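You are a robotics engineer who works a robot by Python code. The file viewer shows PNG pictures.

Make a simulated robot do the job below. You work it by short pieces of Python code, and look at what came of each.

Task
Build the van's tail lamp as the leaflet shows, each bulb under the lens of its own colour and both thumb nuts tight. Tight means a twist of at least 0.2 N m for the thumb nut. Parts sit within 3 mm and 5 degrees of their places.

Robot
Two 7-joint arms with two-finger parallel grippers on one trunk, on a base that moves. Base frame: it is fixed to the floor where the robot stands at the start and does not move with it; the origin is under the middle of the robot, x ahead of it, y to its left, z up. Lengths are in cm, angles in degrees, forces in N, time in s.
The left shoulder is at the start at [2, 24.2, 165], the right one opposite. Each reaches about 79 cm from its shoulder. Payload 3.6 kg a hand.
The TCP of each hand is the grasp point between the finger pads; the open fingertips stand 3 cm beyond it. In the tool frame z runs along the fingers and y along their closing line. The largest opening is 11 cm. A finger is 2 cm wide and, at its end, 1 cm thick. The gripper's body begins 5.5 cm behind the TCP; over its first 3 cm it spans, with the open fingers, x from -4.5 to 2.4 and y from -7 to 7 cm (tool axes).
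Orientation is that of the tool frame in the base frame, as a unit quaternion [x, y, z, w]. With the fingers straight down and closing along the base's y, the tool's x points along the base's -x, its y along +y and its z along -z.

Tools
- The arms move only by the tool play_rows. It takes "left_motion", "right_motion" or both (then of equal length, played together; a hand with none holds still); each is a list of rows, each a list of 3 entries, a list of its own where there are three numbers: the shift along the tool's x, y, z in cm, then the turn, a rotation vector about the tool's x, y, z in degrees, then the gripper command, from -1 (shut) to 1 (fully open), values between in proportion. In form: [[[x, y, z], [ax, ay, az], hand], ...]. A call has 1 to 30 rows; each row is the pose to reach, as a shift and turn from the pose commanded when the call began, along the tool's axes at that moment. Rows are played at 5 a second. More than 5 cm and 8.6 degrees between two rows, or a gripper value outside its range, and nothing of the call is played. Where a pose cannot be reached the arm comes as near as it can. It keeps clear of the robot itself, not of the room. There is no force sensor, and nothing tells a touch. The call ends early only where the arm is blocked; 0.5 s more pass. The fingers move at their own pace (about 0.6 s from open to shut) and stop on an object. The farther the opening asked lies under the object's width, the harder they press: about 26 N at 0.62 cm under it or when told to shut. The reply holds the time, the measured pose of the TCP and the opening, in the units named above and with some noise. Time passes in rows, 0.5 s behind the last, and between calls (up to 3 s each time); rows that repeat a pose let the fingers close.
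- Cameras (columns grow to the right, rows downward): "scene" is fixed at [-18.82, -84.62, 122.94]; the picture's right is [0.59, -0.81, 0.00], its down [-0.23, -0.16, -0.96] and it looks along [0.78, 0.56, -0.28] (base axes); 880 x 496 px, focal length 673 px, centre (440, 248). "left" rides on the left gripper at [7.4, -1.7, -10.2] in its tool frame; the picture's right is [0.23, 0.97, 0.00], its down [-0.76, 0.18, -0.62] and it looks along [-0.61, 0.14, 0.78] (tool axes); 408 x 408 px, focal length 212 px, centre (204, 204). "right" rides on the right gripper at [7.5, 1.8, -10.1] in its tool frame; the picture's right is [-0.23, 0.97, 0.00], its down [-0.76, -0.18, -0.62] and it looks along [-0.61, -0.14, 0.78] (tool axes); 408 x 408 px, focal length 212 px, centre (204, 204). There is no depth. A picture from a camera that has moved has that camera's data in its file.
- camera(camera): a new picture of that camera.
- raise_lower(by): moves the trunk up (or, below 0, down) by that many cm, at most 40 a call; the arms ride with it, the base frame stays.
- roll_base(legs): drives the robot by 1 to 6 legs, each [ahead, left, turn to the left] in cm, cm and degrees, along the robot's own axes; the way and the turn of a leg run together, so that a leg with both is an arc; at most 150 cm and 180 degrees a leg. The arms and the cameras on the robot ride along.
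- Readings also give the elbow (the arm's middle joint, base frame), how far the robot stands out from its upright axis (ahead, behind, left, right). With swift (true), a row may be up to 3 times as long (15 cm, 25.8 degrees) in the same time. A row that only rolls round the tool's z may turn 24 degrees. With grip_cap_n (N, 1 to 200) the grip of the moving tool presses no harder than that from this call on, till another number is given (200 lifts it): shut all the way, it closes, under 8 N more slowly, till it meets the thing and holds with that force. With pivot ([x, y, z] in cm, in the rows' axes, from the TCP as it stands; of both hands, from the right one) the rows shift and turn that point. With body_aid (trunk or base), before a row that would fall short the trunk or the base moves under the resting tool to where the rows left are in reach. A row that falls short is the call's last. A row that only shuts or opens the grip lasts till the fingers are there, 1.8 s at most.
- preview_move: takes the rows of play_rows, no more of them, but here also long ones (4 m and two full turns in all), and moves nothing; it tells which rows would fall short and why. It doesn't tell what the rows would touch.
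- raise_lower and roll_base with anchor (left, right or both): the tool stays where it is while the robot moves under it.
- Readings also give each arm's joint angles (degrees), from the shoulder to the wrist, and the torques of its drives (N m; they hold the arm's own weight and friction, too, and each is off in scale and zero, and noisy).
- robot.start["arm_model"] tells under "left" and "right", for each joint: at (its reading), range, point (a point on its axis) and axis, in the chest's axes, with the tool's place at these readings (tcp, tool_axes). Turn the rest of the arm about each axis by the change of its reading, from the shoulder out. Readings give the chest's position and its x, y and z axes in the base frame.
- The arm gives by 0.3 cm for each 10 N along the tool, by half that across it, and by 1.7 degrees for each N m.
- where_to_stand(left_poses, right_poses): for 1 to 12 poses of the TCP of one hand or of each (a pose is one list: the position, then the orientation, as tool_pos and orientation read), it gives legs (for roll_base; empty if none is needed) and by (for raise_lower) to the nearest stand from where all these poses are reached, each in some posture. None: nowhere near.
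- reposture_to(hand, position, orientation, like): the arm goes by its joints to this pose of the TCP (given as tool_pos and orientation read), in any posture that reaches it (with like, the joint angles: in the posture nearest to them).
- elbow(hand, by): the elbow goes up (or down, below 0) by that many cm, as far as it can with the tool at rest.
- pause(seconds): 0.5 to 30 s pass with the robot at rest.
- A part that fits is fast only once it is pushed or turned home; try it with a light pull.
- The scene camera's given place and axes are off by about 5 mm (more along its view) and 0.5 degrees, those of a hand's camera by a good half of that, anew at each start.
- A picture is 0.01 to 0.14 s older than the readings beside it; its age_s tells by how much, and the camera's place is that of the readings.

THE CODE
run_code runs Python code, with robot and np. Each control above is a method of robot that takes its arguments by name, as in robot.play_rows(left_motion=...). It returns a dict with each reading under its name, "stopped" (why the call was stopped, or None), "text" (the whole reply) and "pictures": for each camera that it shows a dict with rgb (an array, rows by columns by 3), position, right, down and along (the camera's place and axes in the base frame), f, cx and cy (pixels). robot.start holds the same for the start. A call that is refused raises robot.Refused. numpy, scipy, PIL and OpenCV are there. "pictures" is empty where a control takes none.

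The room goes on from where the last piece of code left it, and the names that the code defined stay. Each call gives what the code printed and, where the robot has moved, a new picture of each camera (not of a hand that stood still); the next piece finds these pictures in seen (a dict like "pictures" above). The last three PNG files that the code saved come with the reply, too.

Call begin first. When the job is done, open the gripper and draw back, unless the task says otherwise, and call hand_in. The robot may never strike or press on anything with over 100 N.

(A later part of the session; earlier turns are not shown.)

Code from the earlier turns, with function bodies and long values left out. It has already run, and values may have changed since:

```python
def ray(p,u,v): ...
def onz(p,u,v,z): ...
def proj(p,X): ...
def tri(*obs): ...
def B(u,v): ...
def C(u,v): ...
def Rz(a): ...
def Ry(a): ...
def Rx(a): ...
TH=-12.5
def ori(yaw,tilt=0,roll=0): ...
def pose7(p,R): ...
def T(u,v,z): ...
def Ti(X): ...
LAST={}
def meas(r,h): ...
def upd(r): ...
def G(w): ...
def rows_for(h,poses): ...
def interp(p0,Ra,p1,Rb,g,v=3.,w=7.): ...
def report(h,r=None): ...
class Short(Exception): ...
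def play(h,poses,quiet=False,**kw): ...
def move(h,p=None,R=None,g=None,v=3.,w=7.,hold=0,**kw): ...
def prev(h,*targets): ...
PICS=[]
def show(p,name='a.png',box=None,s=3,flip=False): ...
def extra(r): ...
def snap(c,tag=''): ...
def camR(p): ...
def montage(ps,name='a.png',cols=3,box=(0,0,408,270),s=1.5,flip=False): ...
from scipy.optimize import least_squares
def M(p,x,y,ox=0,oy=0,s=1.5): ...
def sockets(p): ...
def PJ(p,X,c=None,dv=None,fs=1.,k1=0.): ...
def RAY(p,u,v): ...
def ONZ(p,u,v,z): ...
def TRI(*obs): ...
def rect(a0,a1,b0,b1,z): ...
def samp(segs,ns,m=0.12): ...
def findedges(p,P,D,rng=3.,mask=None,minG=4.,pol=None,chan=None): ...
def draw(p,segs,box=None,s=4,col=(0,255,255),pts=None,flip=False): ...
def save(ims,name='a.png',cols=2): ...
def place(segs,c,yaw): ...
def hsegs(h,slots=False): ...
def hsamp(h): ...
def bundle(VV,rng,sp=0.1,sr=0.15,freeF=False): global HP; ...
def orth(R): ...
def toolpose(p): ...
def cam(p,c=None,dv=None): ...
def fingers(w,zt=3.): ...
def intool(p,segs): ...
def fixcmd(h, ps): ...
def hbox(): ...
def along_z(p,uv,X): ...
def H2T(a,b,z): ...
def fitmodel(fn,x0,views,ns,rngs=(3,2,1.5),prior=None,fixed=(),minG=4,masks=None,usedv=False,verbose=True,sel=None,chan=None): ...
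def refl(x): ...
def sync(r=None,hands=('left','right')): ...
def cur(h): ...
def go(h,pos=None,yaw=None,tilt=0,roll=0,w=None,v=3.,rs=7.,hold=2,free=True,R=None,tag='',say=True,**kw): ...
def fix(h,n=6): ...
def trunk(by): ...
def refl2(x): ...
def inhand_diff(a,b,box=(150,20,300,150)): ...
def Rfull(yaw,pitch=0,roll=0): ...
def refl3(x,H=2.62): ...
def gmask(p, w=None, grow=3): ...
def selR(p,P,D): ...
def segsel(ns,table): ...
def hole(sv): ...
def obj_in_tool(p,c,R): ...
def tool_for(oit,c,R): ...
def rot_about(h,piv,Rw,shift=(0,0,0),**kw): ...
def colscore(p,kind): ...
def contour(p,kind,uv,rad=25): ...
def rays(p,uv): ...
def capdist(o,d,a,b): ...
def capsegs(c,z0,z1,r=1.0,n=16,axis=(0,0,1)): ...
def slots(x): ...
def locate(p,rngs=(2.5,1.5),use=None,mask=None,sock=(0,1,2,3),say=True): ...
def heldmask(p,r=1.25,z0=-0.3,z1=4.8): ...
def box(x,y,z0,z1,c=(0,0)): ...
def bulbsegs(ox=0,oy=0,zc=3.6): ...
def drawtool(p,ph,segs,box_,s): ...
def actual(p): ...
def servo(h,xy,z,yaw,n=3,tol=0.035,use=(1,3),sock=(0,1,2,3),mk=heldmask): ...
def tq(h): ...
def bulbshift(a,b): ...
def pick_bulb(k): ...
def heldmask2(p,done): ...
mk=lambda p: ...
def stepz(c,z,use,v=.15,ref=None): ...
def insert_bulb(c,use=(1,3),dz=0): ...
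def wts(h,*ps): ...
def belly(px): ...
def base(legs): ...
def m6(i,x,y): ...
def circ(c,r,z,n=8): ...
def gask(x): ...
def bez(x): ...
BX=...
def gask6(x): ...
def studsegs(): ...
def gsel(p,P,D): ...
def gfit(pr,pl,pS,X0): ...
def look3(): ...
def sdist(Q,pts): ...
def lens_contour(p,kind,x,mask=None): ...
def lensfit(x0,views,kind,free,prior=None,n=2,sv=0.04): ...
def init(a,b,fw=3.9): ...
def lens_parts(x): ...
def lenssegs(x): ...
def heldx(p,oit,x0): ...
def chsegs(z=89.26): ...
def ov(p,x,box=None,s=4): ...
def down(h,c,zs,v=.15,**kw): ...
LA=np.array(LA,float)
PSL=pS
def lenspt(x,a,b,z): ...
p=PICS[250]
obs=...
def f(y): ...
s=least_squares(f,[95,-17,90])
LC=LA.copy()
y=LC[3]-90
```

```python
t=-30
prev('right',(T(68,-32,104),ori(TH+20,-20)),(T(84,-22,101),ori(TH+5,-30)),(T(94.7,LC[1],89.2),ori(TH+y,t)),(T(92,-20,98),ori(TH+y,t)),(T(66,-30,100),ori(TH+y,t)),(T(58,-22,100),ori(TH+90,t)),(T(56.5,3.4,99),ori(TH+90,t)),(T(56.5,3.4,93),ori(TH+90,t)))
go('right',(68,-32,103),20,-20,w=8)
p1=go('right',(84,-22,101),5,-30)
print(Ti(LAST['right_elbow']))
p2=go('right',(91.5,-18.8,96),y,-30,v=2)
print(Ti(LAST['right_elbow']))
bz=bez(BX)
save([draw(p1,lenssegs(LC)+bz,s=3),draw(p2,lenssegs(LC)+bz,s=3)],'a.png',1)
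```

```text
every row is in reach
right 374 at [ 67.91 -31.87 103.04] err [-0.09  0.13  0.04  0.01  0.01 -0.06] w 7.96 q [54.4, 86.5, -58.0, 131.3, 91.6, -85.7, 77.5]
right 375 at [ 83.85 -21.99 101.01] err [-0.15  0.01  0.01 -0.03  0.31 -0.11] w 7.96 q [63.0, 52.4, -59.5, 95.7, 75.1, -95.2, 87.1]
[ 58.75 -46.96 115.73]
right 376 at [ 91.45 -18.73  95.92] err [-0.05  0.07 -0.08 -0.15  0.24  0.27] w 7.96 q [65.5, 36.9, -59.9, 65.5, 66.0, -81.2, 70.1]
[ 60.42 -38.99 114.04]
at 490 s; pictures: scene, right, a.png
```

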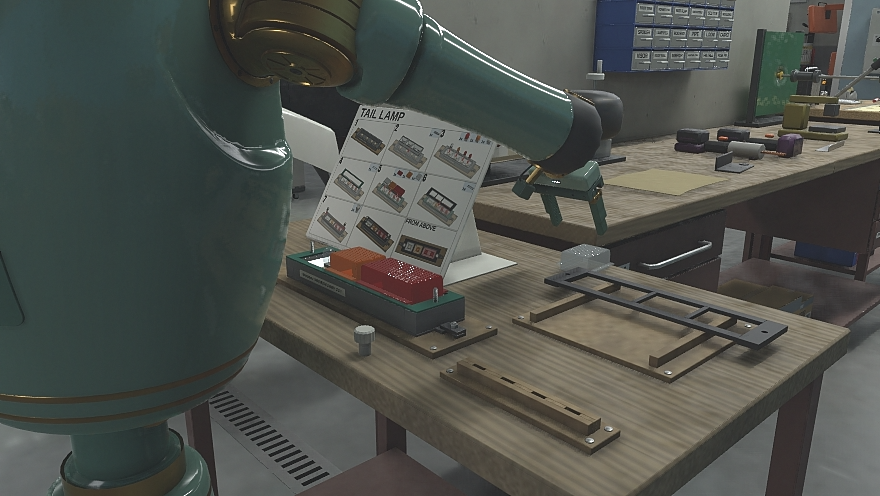

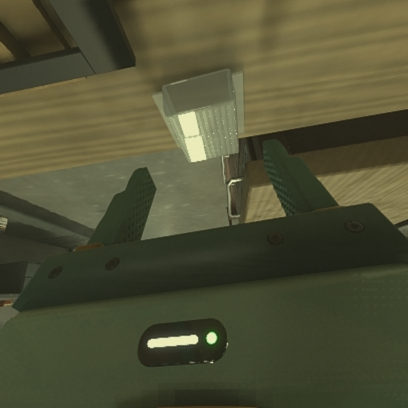

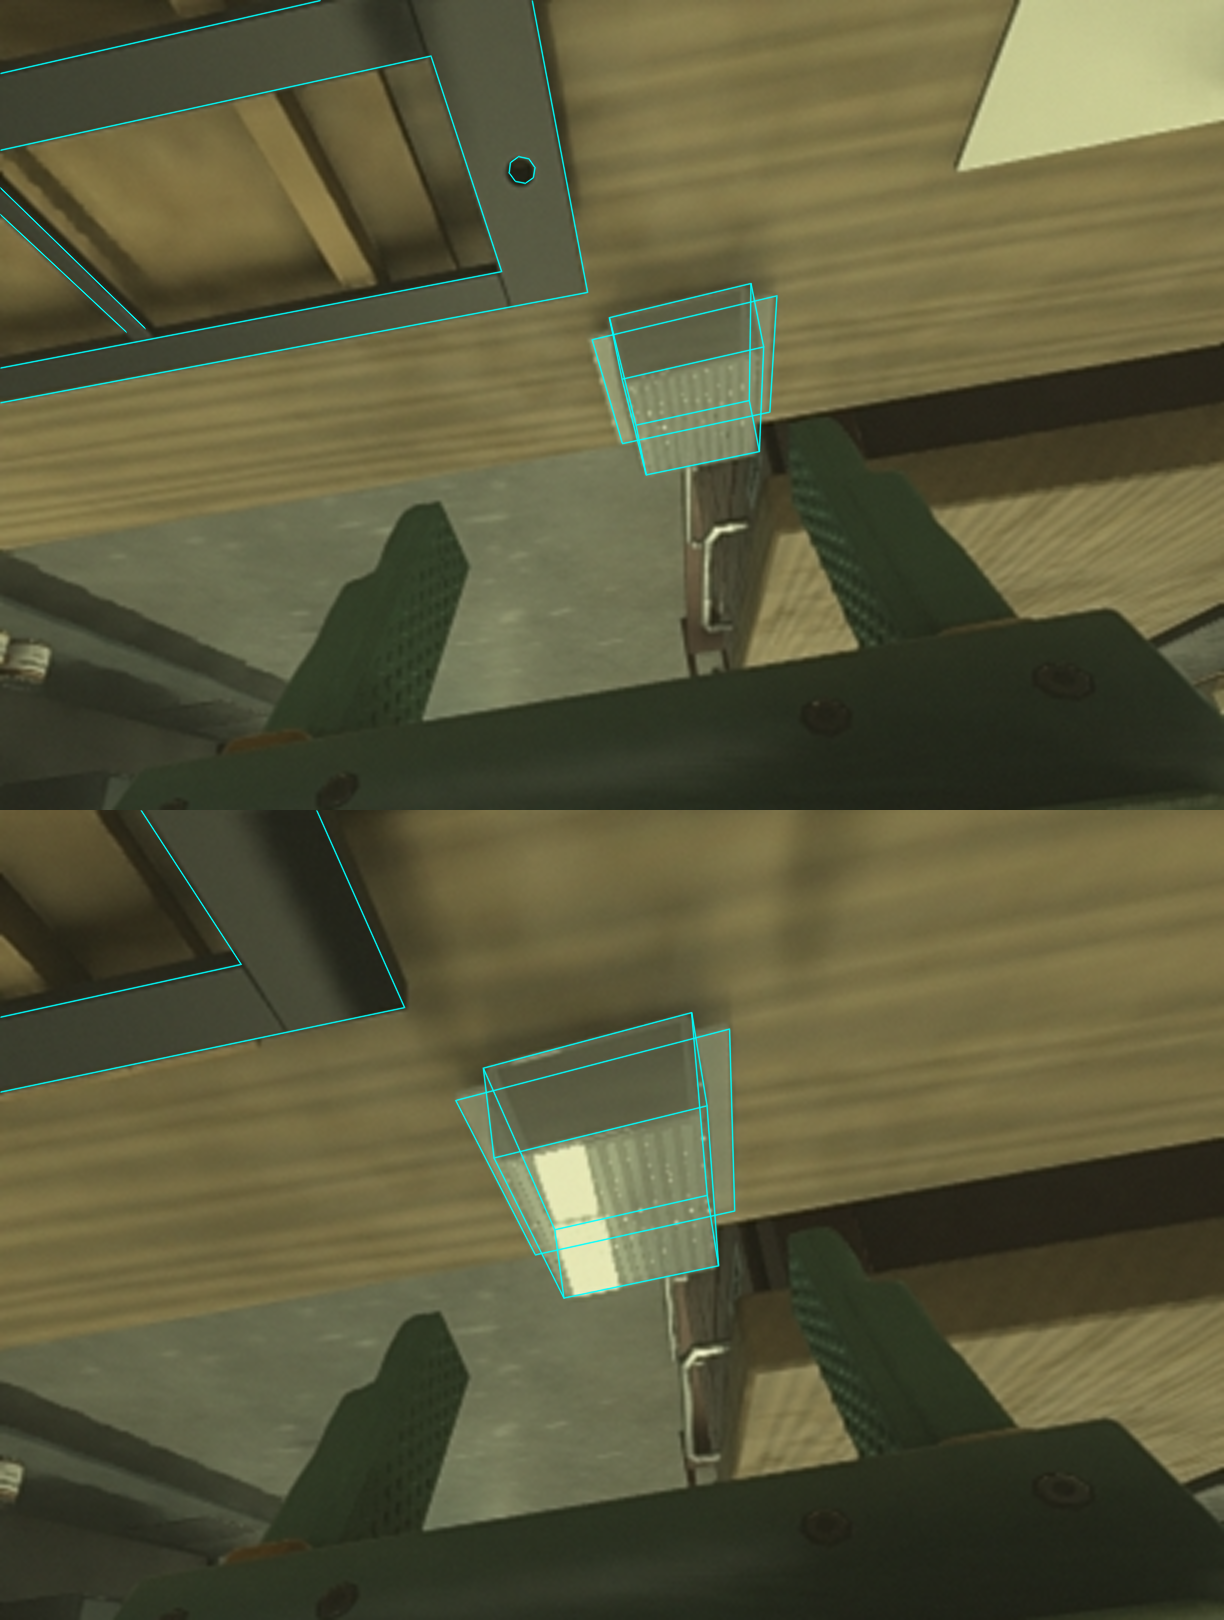

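```python
d=Rz(y)@np.array([1.,0,0]);c=LC[:3]-0.8*d
p=go('right',(c[0]-.3,c[1],92.5),y,-30,w=7.6,v=1.5)
p=go('right',(c[0],c[1],90.3),y,-30,v=.7)
fix('right',2)
p=go('right',(c[0],c[1],89.32),y,-30,v=.4);print(tq('right'))
pS=snap('scene')
save([draw(p,lenssegs(LC),box=(100,30,320,220),s=5),draw(pS,lenssegs(LC)+intool(p,fingers(p['w'])),box=(500,190,660,300),s=8)],'a.png',1)
```

```text
right 377 at [ 94.5  -18.29  92.48] err [-0.12  0.03 -0.02 -0.15  0.29 -0.29] w 7.57 q [67.4, 28.3, -60.2, 45.5, 62.6, -69.9, 58.6]
right 378 at [ 94.74 -18.18  90.24] err [-0.18  0.14 -0.06 -0.22  0.13 -0.32] w 7.57 q [67.0, 25.4, -60.3, 38.9, 61.2, -64.7, 54.8]
fix right [-0.15  0.08 -0.04 -0.19  0.21 -0.3 ]
right 379 at [ 94.87 -18.37  89.31] err [-0.05 -0.06 -0.01  0.2  -0.05  0.31] w 7.57 q [66.6, 24.5, -60.3, 36.2, 60.8, -61.7, 52.3]
[18.87  2.2   5.15  3.57 -0.21  0.14 -0.07]
at 493 s; pictures: scene, right, a.png
```

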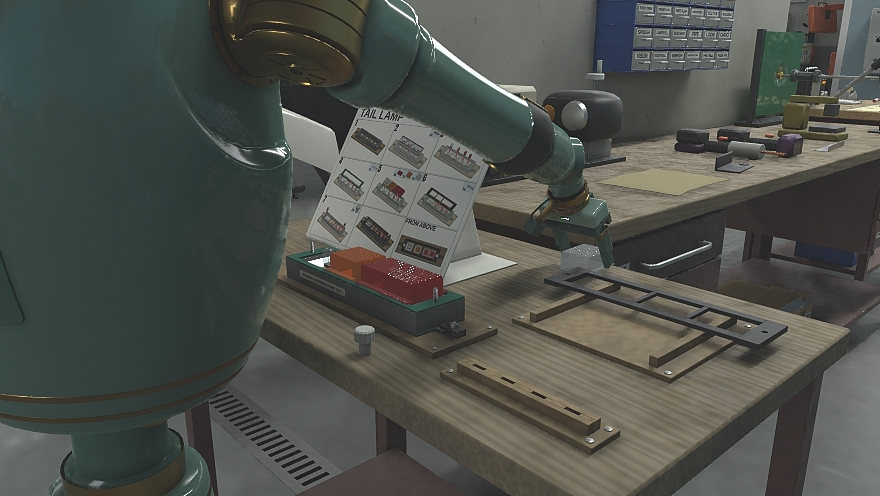

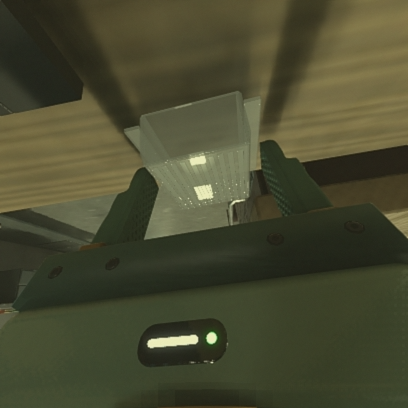

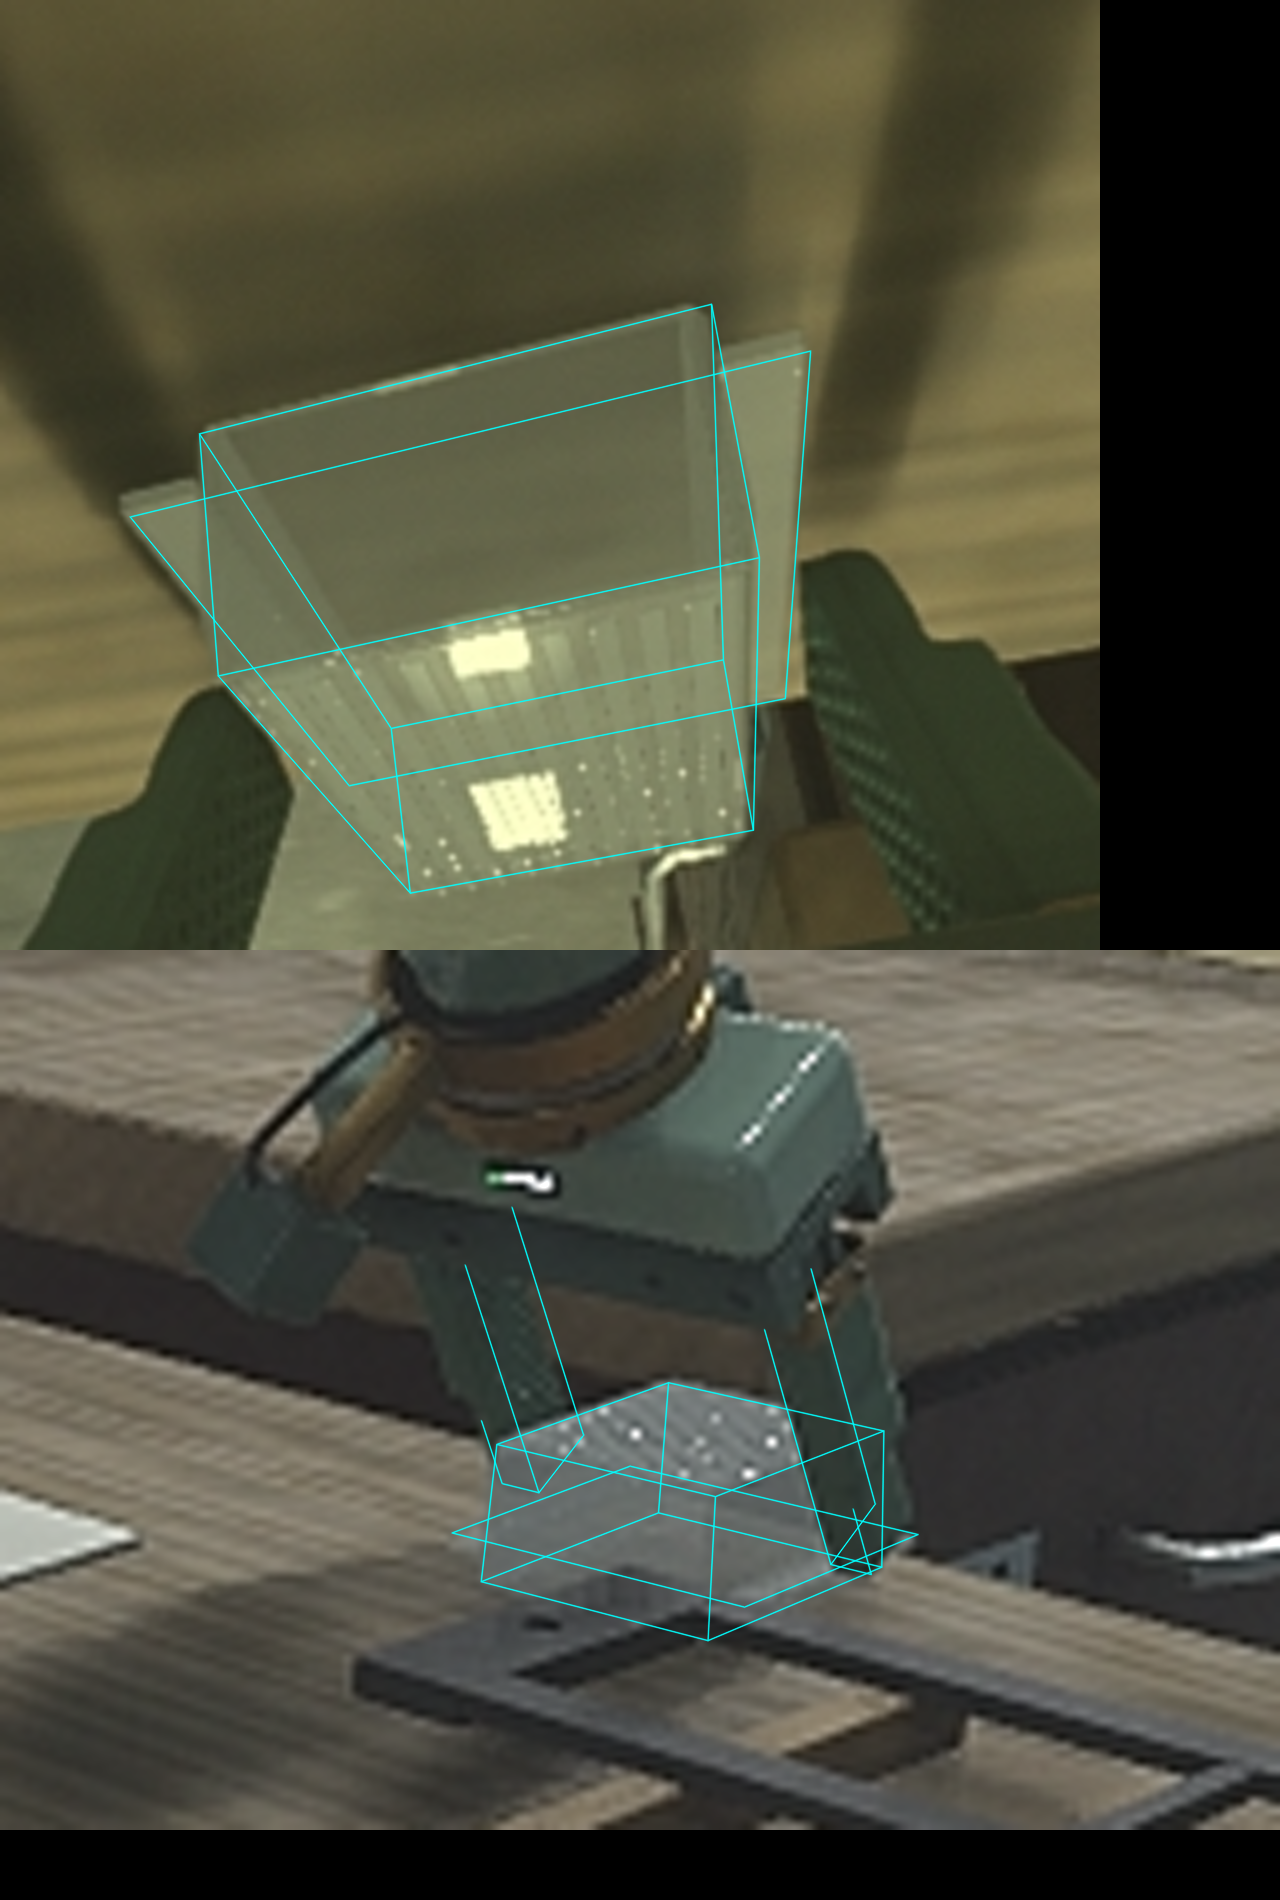

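```python
pa=p
p=go('right',w=6.3,hold=1)
pg=go('right',w=0,hold=4,free=False,grip_cap_n=20);print(tq('right'))
pm=go('right',(c[0],c[1],89.9),v=.3,free=False)
pu=go('right',(c[0]-1.5,c[1],93),v=1,free=False)
OIT=obj_in_tool(pg,LC[:3],Rz(LC[3]));print(OIT)
bc=(110,70,290,220)
save([draw(pg,lenssegs(LC),box=bc,s=5),draw(pm,lenssegs(heldx(pm,OIT,LC)),box=bc,s=5),draw(pu,lenssegs(heldx(pu,OIT,LC)),box=bc,s=5),draw(pu,[],box=bc,s=5)],'a.png',2)
```

```text
right 381 at [ 94.88 -18.33  89.33] err [-0.04 -0.01  0.01  0.13  0.03  0.3 ] w 6.32 q [66.7, 24.3, -60.2, 35.9, 60.8, -61.8, 52.2]
right 382 at [ 95.03 -18.27  89.28] err [ 0.11  0.05 -0.04  0.02  0.03  0.25] w 5.77 q [66.8, 24.1, -60.2, 35.3, 60.9, -61.6, 51.7]
[18.01  2.29  4.65  3.6  -0.3   0.19 -0.02]
right 383 at [ 95.03 -18.39  89.88] err [ 0.11 -0.07 -0.02 -0.05  0.07  0.22] w 5.77 q [66.9, 24.8, -59.9, 37.1, 61.1, -63.1, 52.7]
right 384 at [ 93.47 -18.38  92.98] err [ 0.05 -0.06 -0.02 -0.    0.1   0.24] w 5.77 q [66.7, 31.8, -61.8, 52.8, 63.9, -72.3, 62.8]
(array([ 1.51, -0.04,  3.99]), array([[-0.  ,  0.87, -0.5 ],
       [ 1.  ,  0.  ,  0.  ],
       [ 0.  , -0.5 , -0.87]]))
at 499 s; pictures: scene, right, a.png
```

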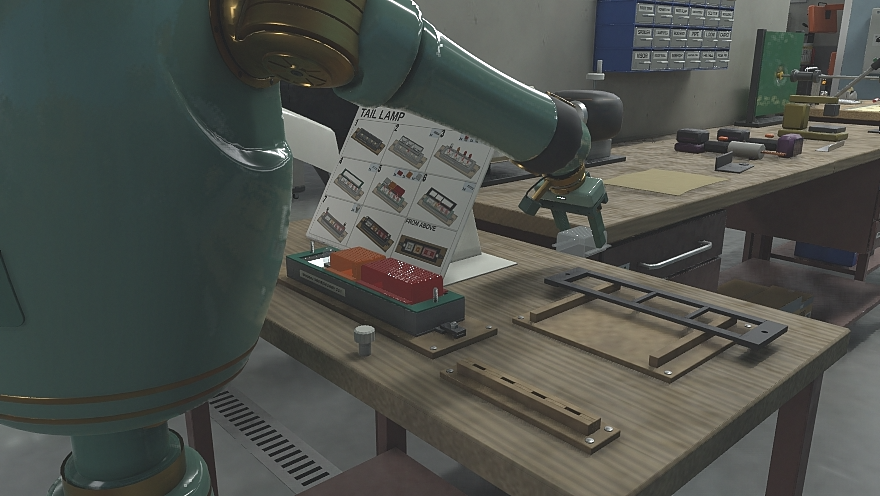

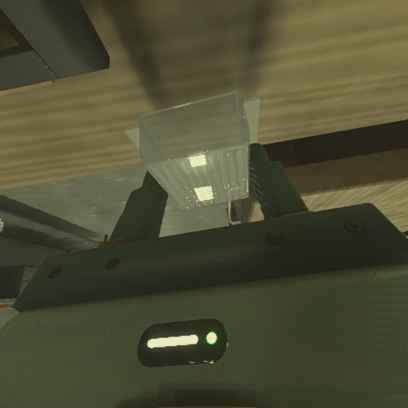

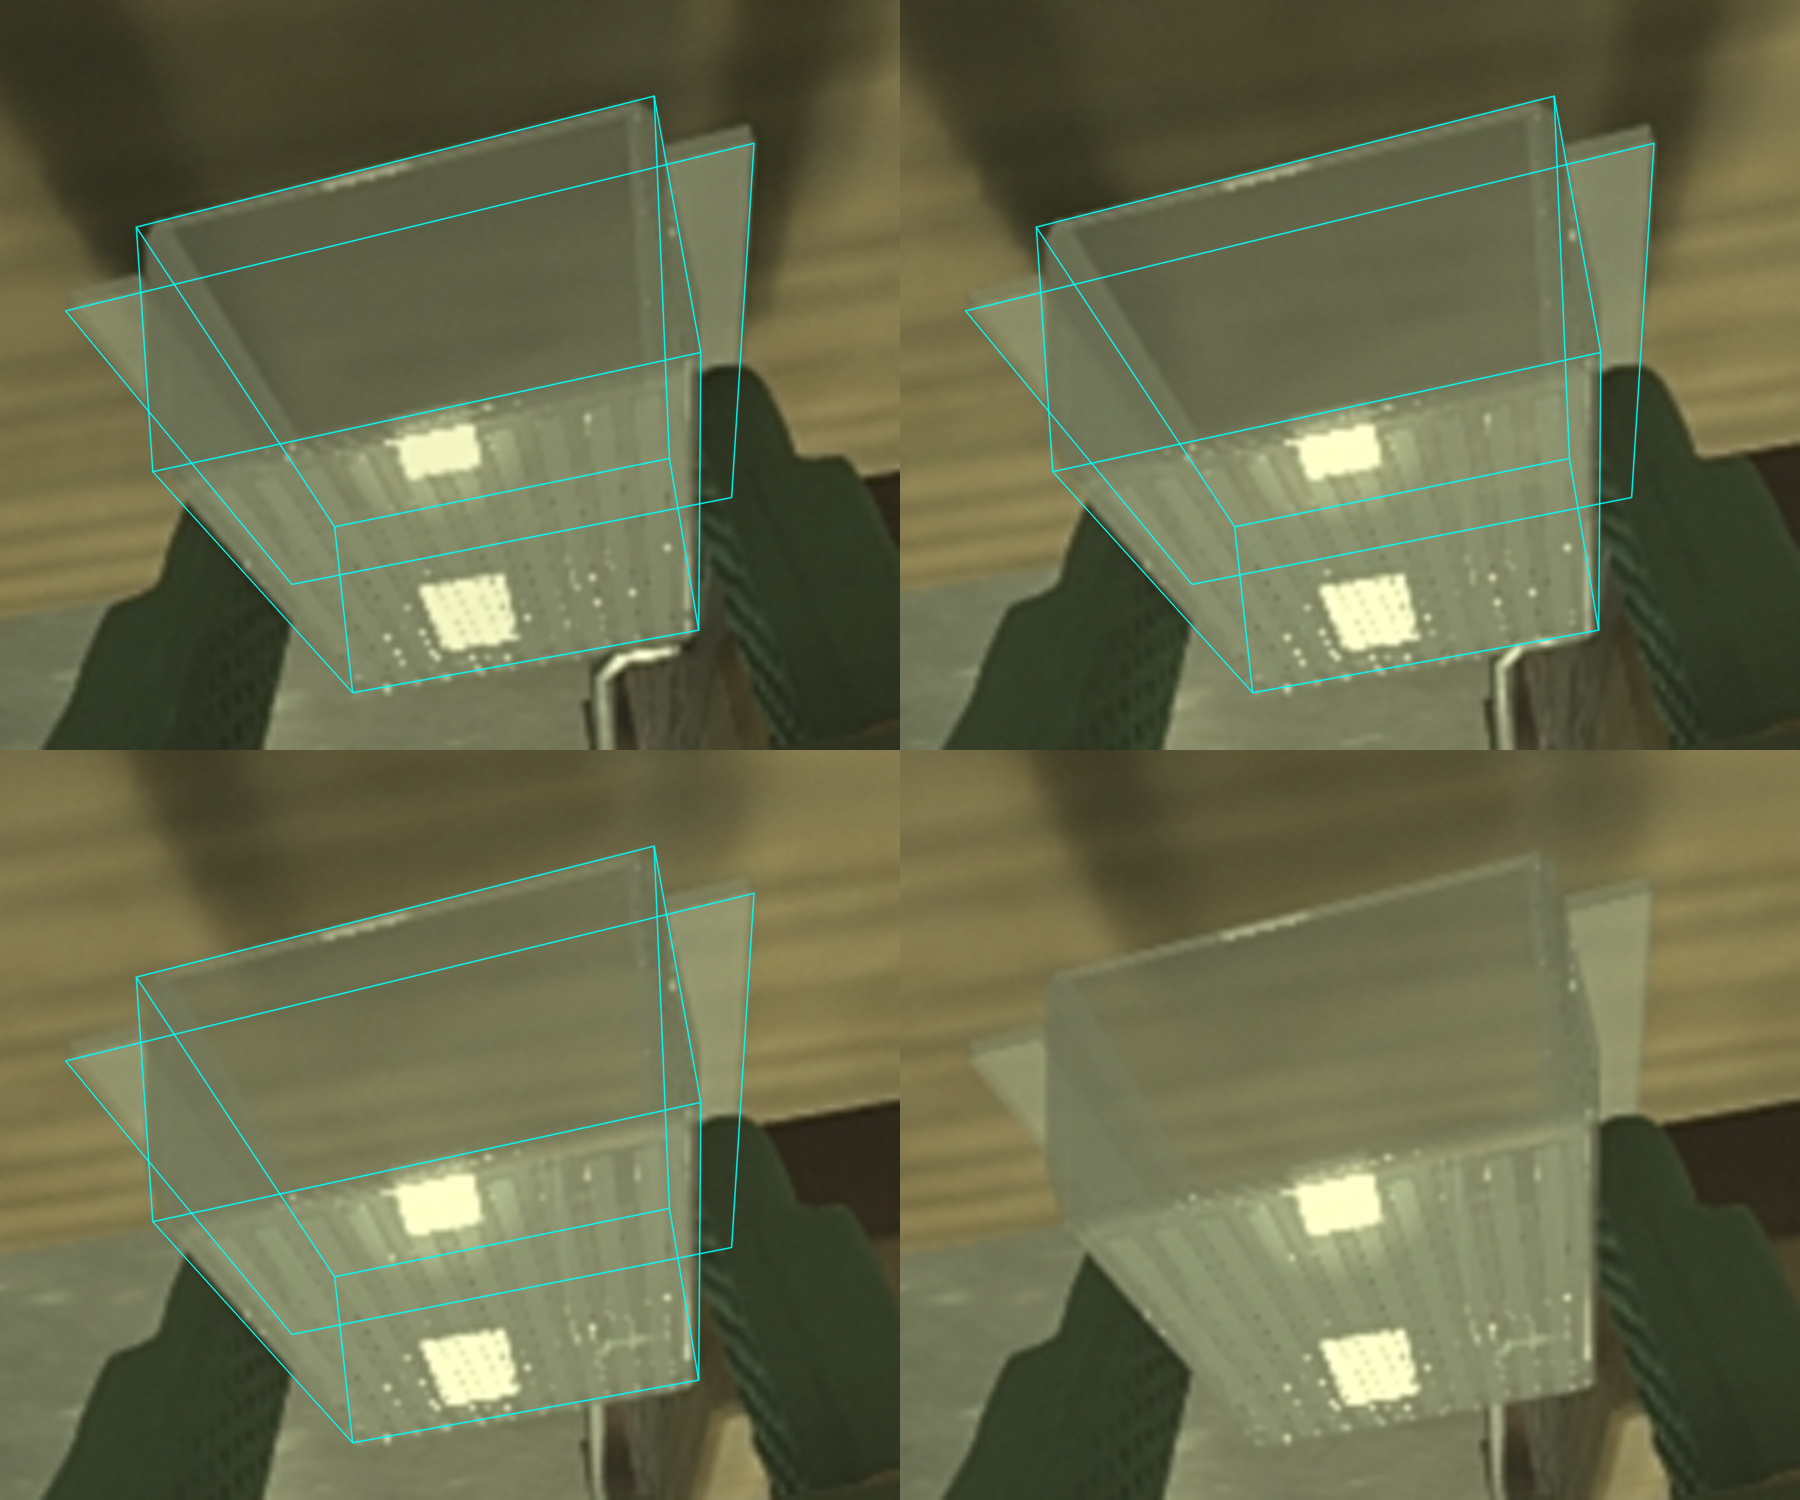

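```python
pg['dv']=np.array([-.08,0,0,0,0,0]);OIT=obj_in_tool(pg,LC[:3],Rz(LC[3]));print(OIT[0])
TC=H2T(0,10.58,88.92);tp,tR=tool_for(OIT,TC,Rz(180.31));print(TC,tp,tR)
go('right',(90,-20.5,99),v=2,free=False)
go('right',(66,-30,100),v=2.5)
go('right',(58,-22,100),R=tR,v=2.5,rs=6);print(Ti(LAST['right_elbow']))
p3=go('right',(tp[0],tp[1],99.5),R=tR,v=2.5);print(Ti(LAST['right_elbow']))
p4=go('right',(tp[0],tp[1],97.0),R=tR,v=1.5);print(Ti(LAST['right_elbow']))
pS=snap('scene')
bc=(90,20,310,220)
save([ov(p4,heldx(p4,OIT,LC),bc,4),draw(p4,[],box=bc,s=4)],'a.png',2)
save([ov(pS,heldx(p4,OIT,LC),box=(270,200,430,310),s=9)],'b.png',1)
```

```text
[ 1.45 -0.05  4.03]
[56.54  4.38 88.92] [56.5   3.62 93.14] [[ 0.01 -1.   -0.01]
 [-0.87 -0.01  0.5 ]
 [-0.5   0.   -0.87]]
right 385 at [ 90.05 -20.59  98.82] err [ 0.05 -0.09 -0.18 -0.03  0.13  0.24] w 5.77 q [65.8, 43.1, -59.3, 75.3, 70.3, -86.8, 74.3]
right 386 at [ 66.1  -30.23  99.86] err [ 0.1  -0.23 -0.14 -0.02  0.16  0.28] w 5.77 q [45.8, 81.3, -60.2, 139.4, 68.6, -92.8, 110.9]
right 387 at [ 57.99 -22.26  99.96] err [-0.01 -0.26 -0.04  0.13  0.13  0.48] w 5.77 q [45.2, 82.1, -58.6, 136.3, 96.9, -61.6, 1.1]
[ 49.82 -59.18 121.55]
right 388 at [56.34  3.37 99.49] err [-0.15 -0.25 -0.01  0.12  0.16  0.25] w 5.77 q [64.1, 28.7, -72.1, 112.9, 84.3, -85.5, 36.7]
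[ 60.11 -34.36 111.43]
right 389 at [56.48  3.37 96.96] err [-0.01 -0.25 -0.04  0.16  0.21  0.31] w 5.77 q [61.0, 28.7, -72.8, 111.1, 80.6, -82.7, 33.8]
[ 59.1  -34.82 110.07]
at 510 s; pictures: scene, right, a.png, b.png
```

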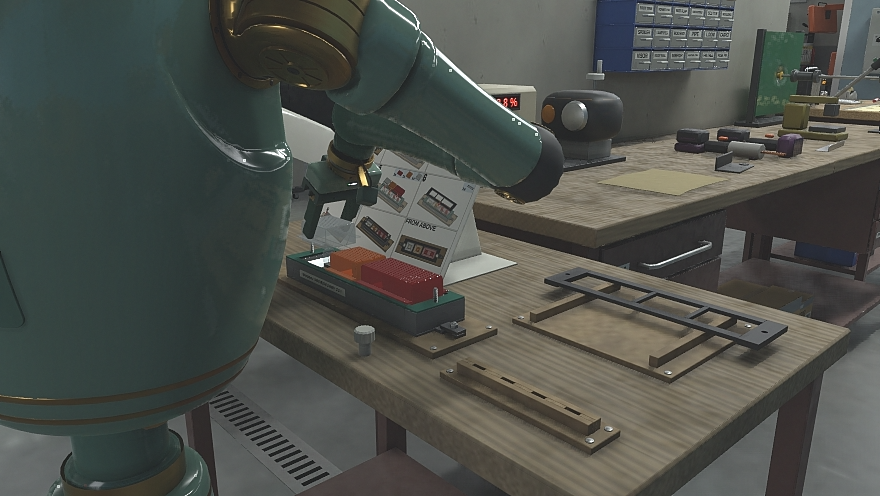

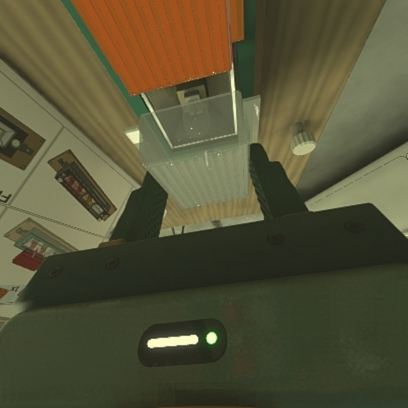

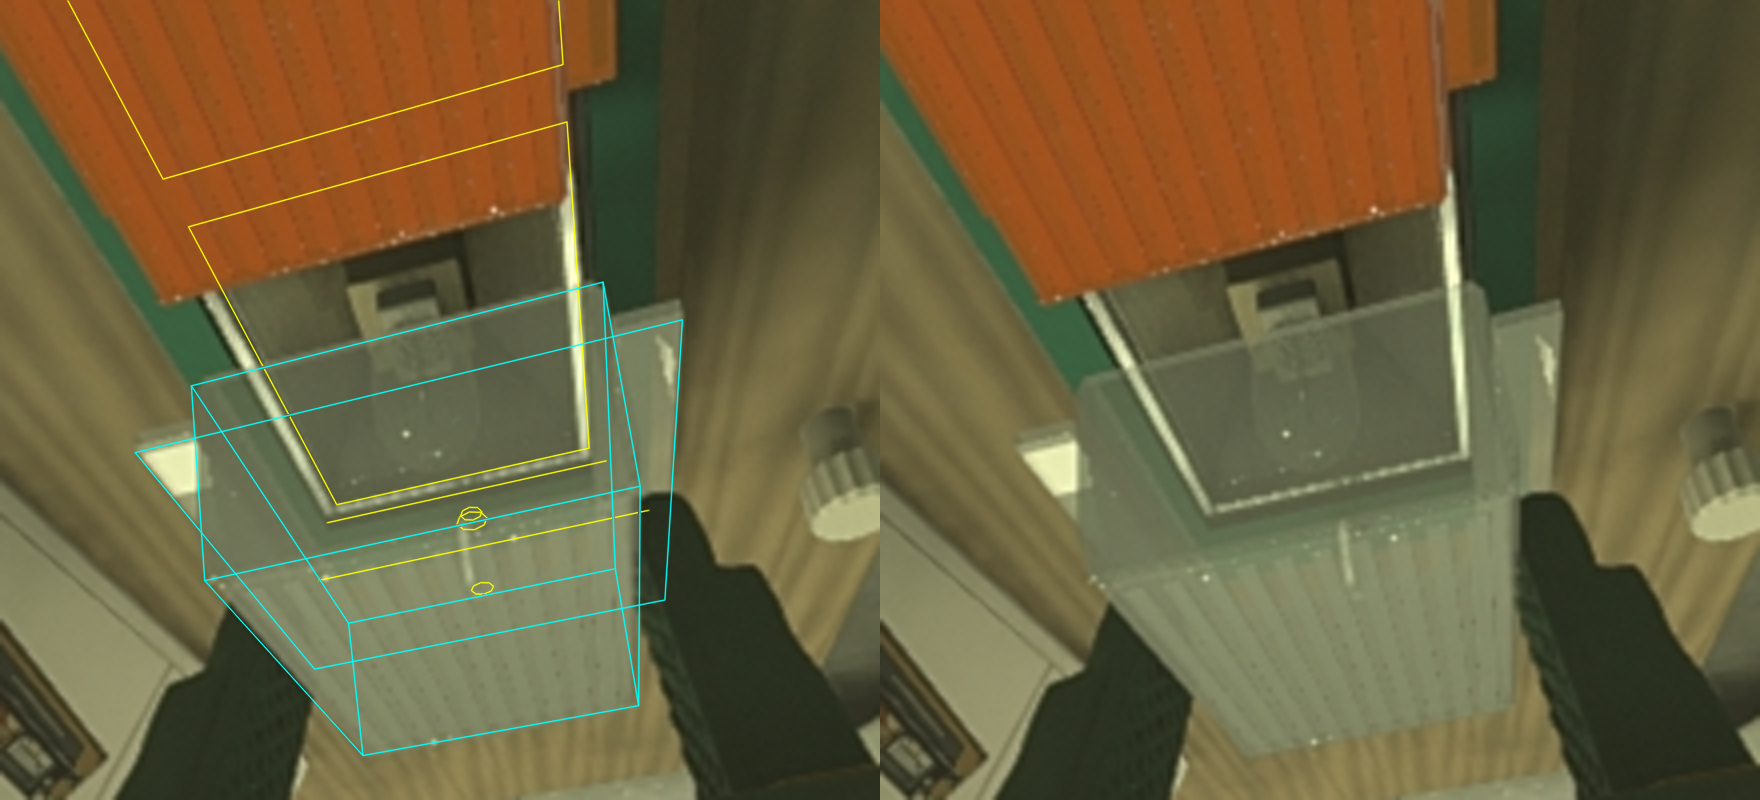

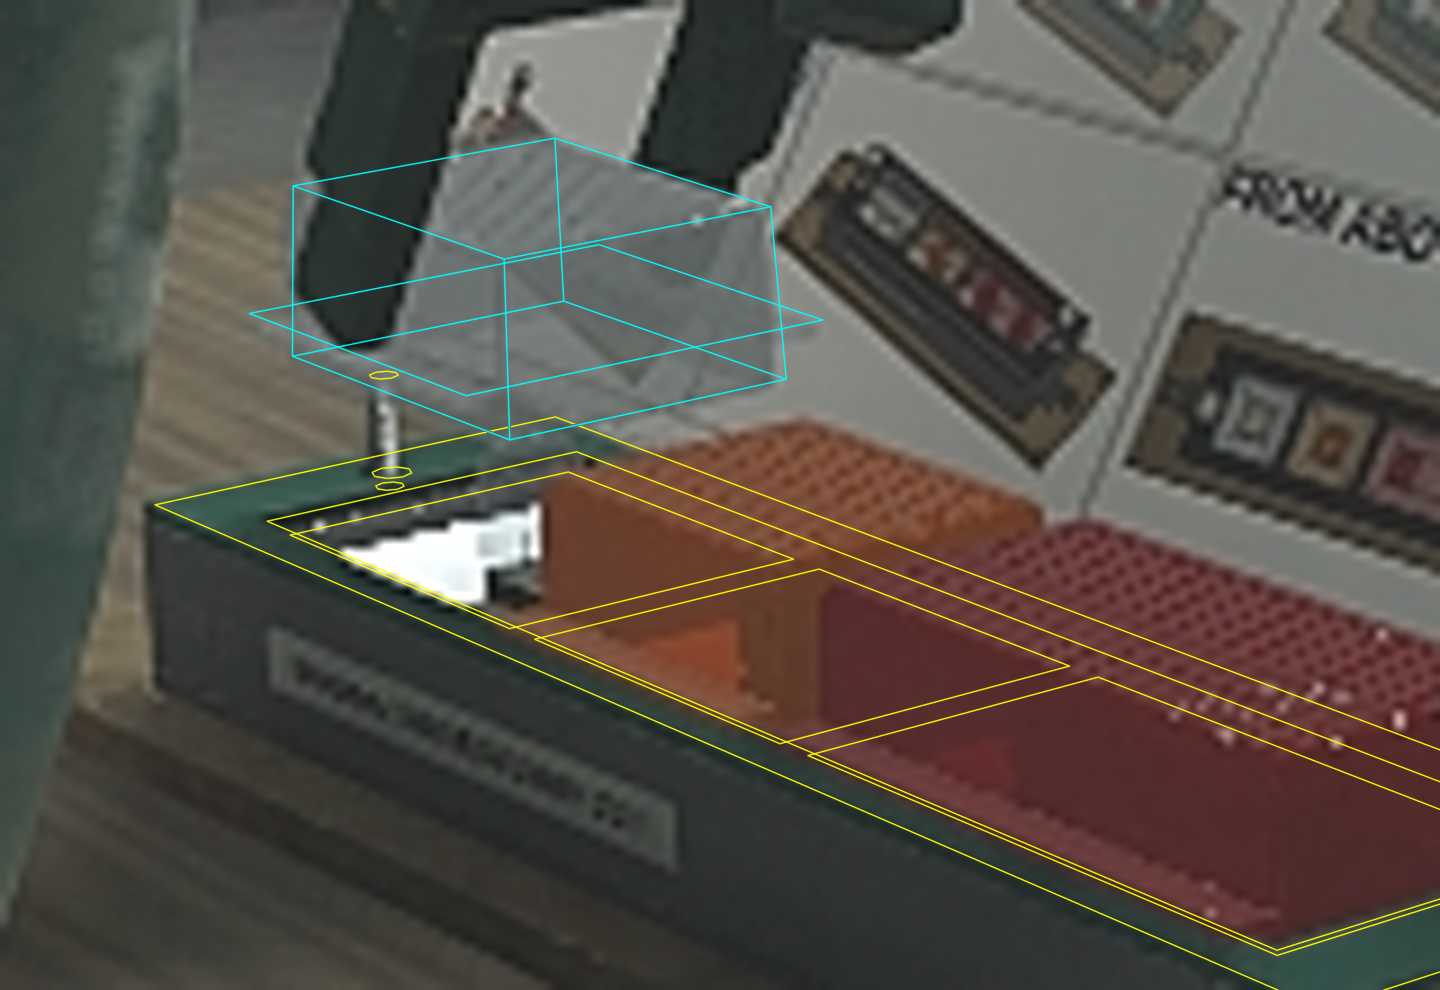

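```python
fix('right',2)
p=go('right',(tp[0],tp[1],95.4),R=tR,v=.5)
p5=go('right',(tp[0],tp[1],94.3),R=tR,v=.4);print(tq('right'))
fix('right',2)
o=down('right',tp,[93.95,93.7,93.5,93.3,93.1,92.95,92.8])
p6=o[-1];pS=snap('scene')
save([ov(p6,heldx(p6,OIT,LC),bc,4),draw(p6,[],box=bc,s=4)],'a.png',2)
save([ov(pS,heldx(p6,OIT,LC),box=(270,210,420,310),s=9),draw(pS,[],box=(270,210,420,310),s=9)],'b.png',1)
```

```text
fix right [-0.08 -0.25 -0.03  0.14  0.19  0.28]
right 391 at [56.52  3.63 95.35] err [ 0.03  0.01 -0.05  0.05 -0.17 -0.21] w 5.77 q [59.3, 28.0, -73.3, 109.5, 77.7, -81.1, 32.9]
right 392 at [56.6   3.67 94.27] err [ 0.1   0.05 -0.03 -0.11 -0.25 -0.21] w 5.77 q [58.2, 27.8, -73.6, 108.3, 76.3, -79.9, 31.7]
[13.11 -0.38  9.1   4.54 -0.09  0.26 -0.03]
fix right [ 0.07  0.03 -0.04 -0.03 -0.21 -0.21]
93.95 393 [56.41  3.57 93.99] err [-0.09 -0.05  0.04  0.11 -0.03  0.01] 5.77 [13.5  -0.42  8.73  4.07 -0.06  0.24 -0.05]
93.70 394 [56.43  3.64 93.82] err [-0.06  0.01  0.12  0.13 -0.    0.02] 5.77 [13.44 -0.07  9.05  4.47 -0.04  0.23 -0.06]
93.50 395 [56.42  3.65 93.58] err [-0.08  0.02  0.08 -0.   -0.01  0.12] 5.77 [13.45 -0.87  8.79  4.34 -0.07  0.24 -0.07]
93.30 396 [56.46  3.61 93.29] err [-0.04 -0.01 -0.01  0.01 -0.03 -0.03] 5.77 [13.13 -0.91  8.76  4.43 -0.06  0.27 -0.03]
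93.10 397 [56.45  3.62 93.11] err [-0.04  0.    0.01  0.1  -0.05 -0.01] 5.77 [13.27 -0.17  8.12  3.98  0.09  0.12 -0.05]
92.95 398 [56.47  3.62 93.1 ] err [-0.02 -0.    0.15  0.08  0.17 -0.01] 5.77 [12.07  0.19  7.56  3.68 -0.22  0.02 -0.07]
92.80 399 [56.47  3.62 93.09] err [-0.02 -0.    0.29  0.09  0.18 -0.01] 5.77 [11.54  0.37  6.42  2.74 -0.16 -0.06 -0.15]
contact
at 519 s; pictures: scene, right, a.png, b.png
```

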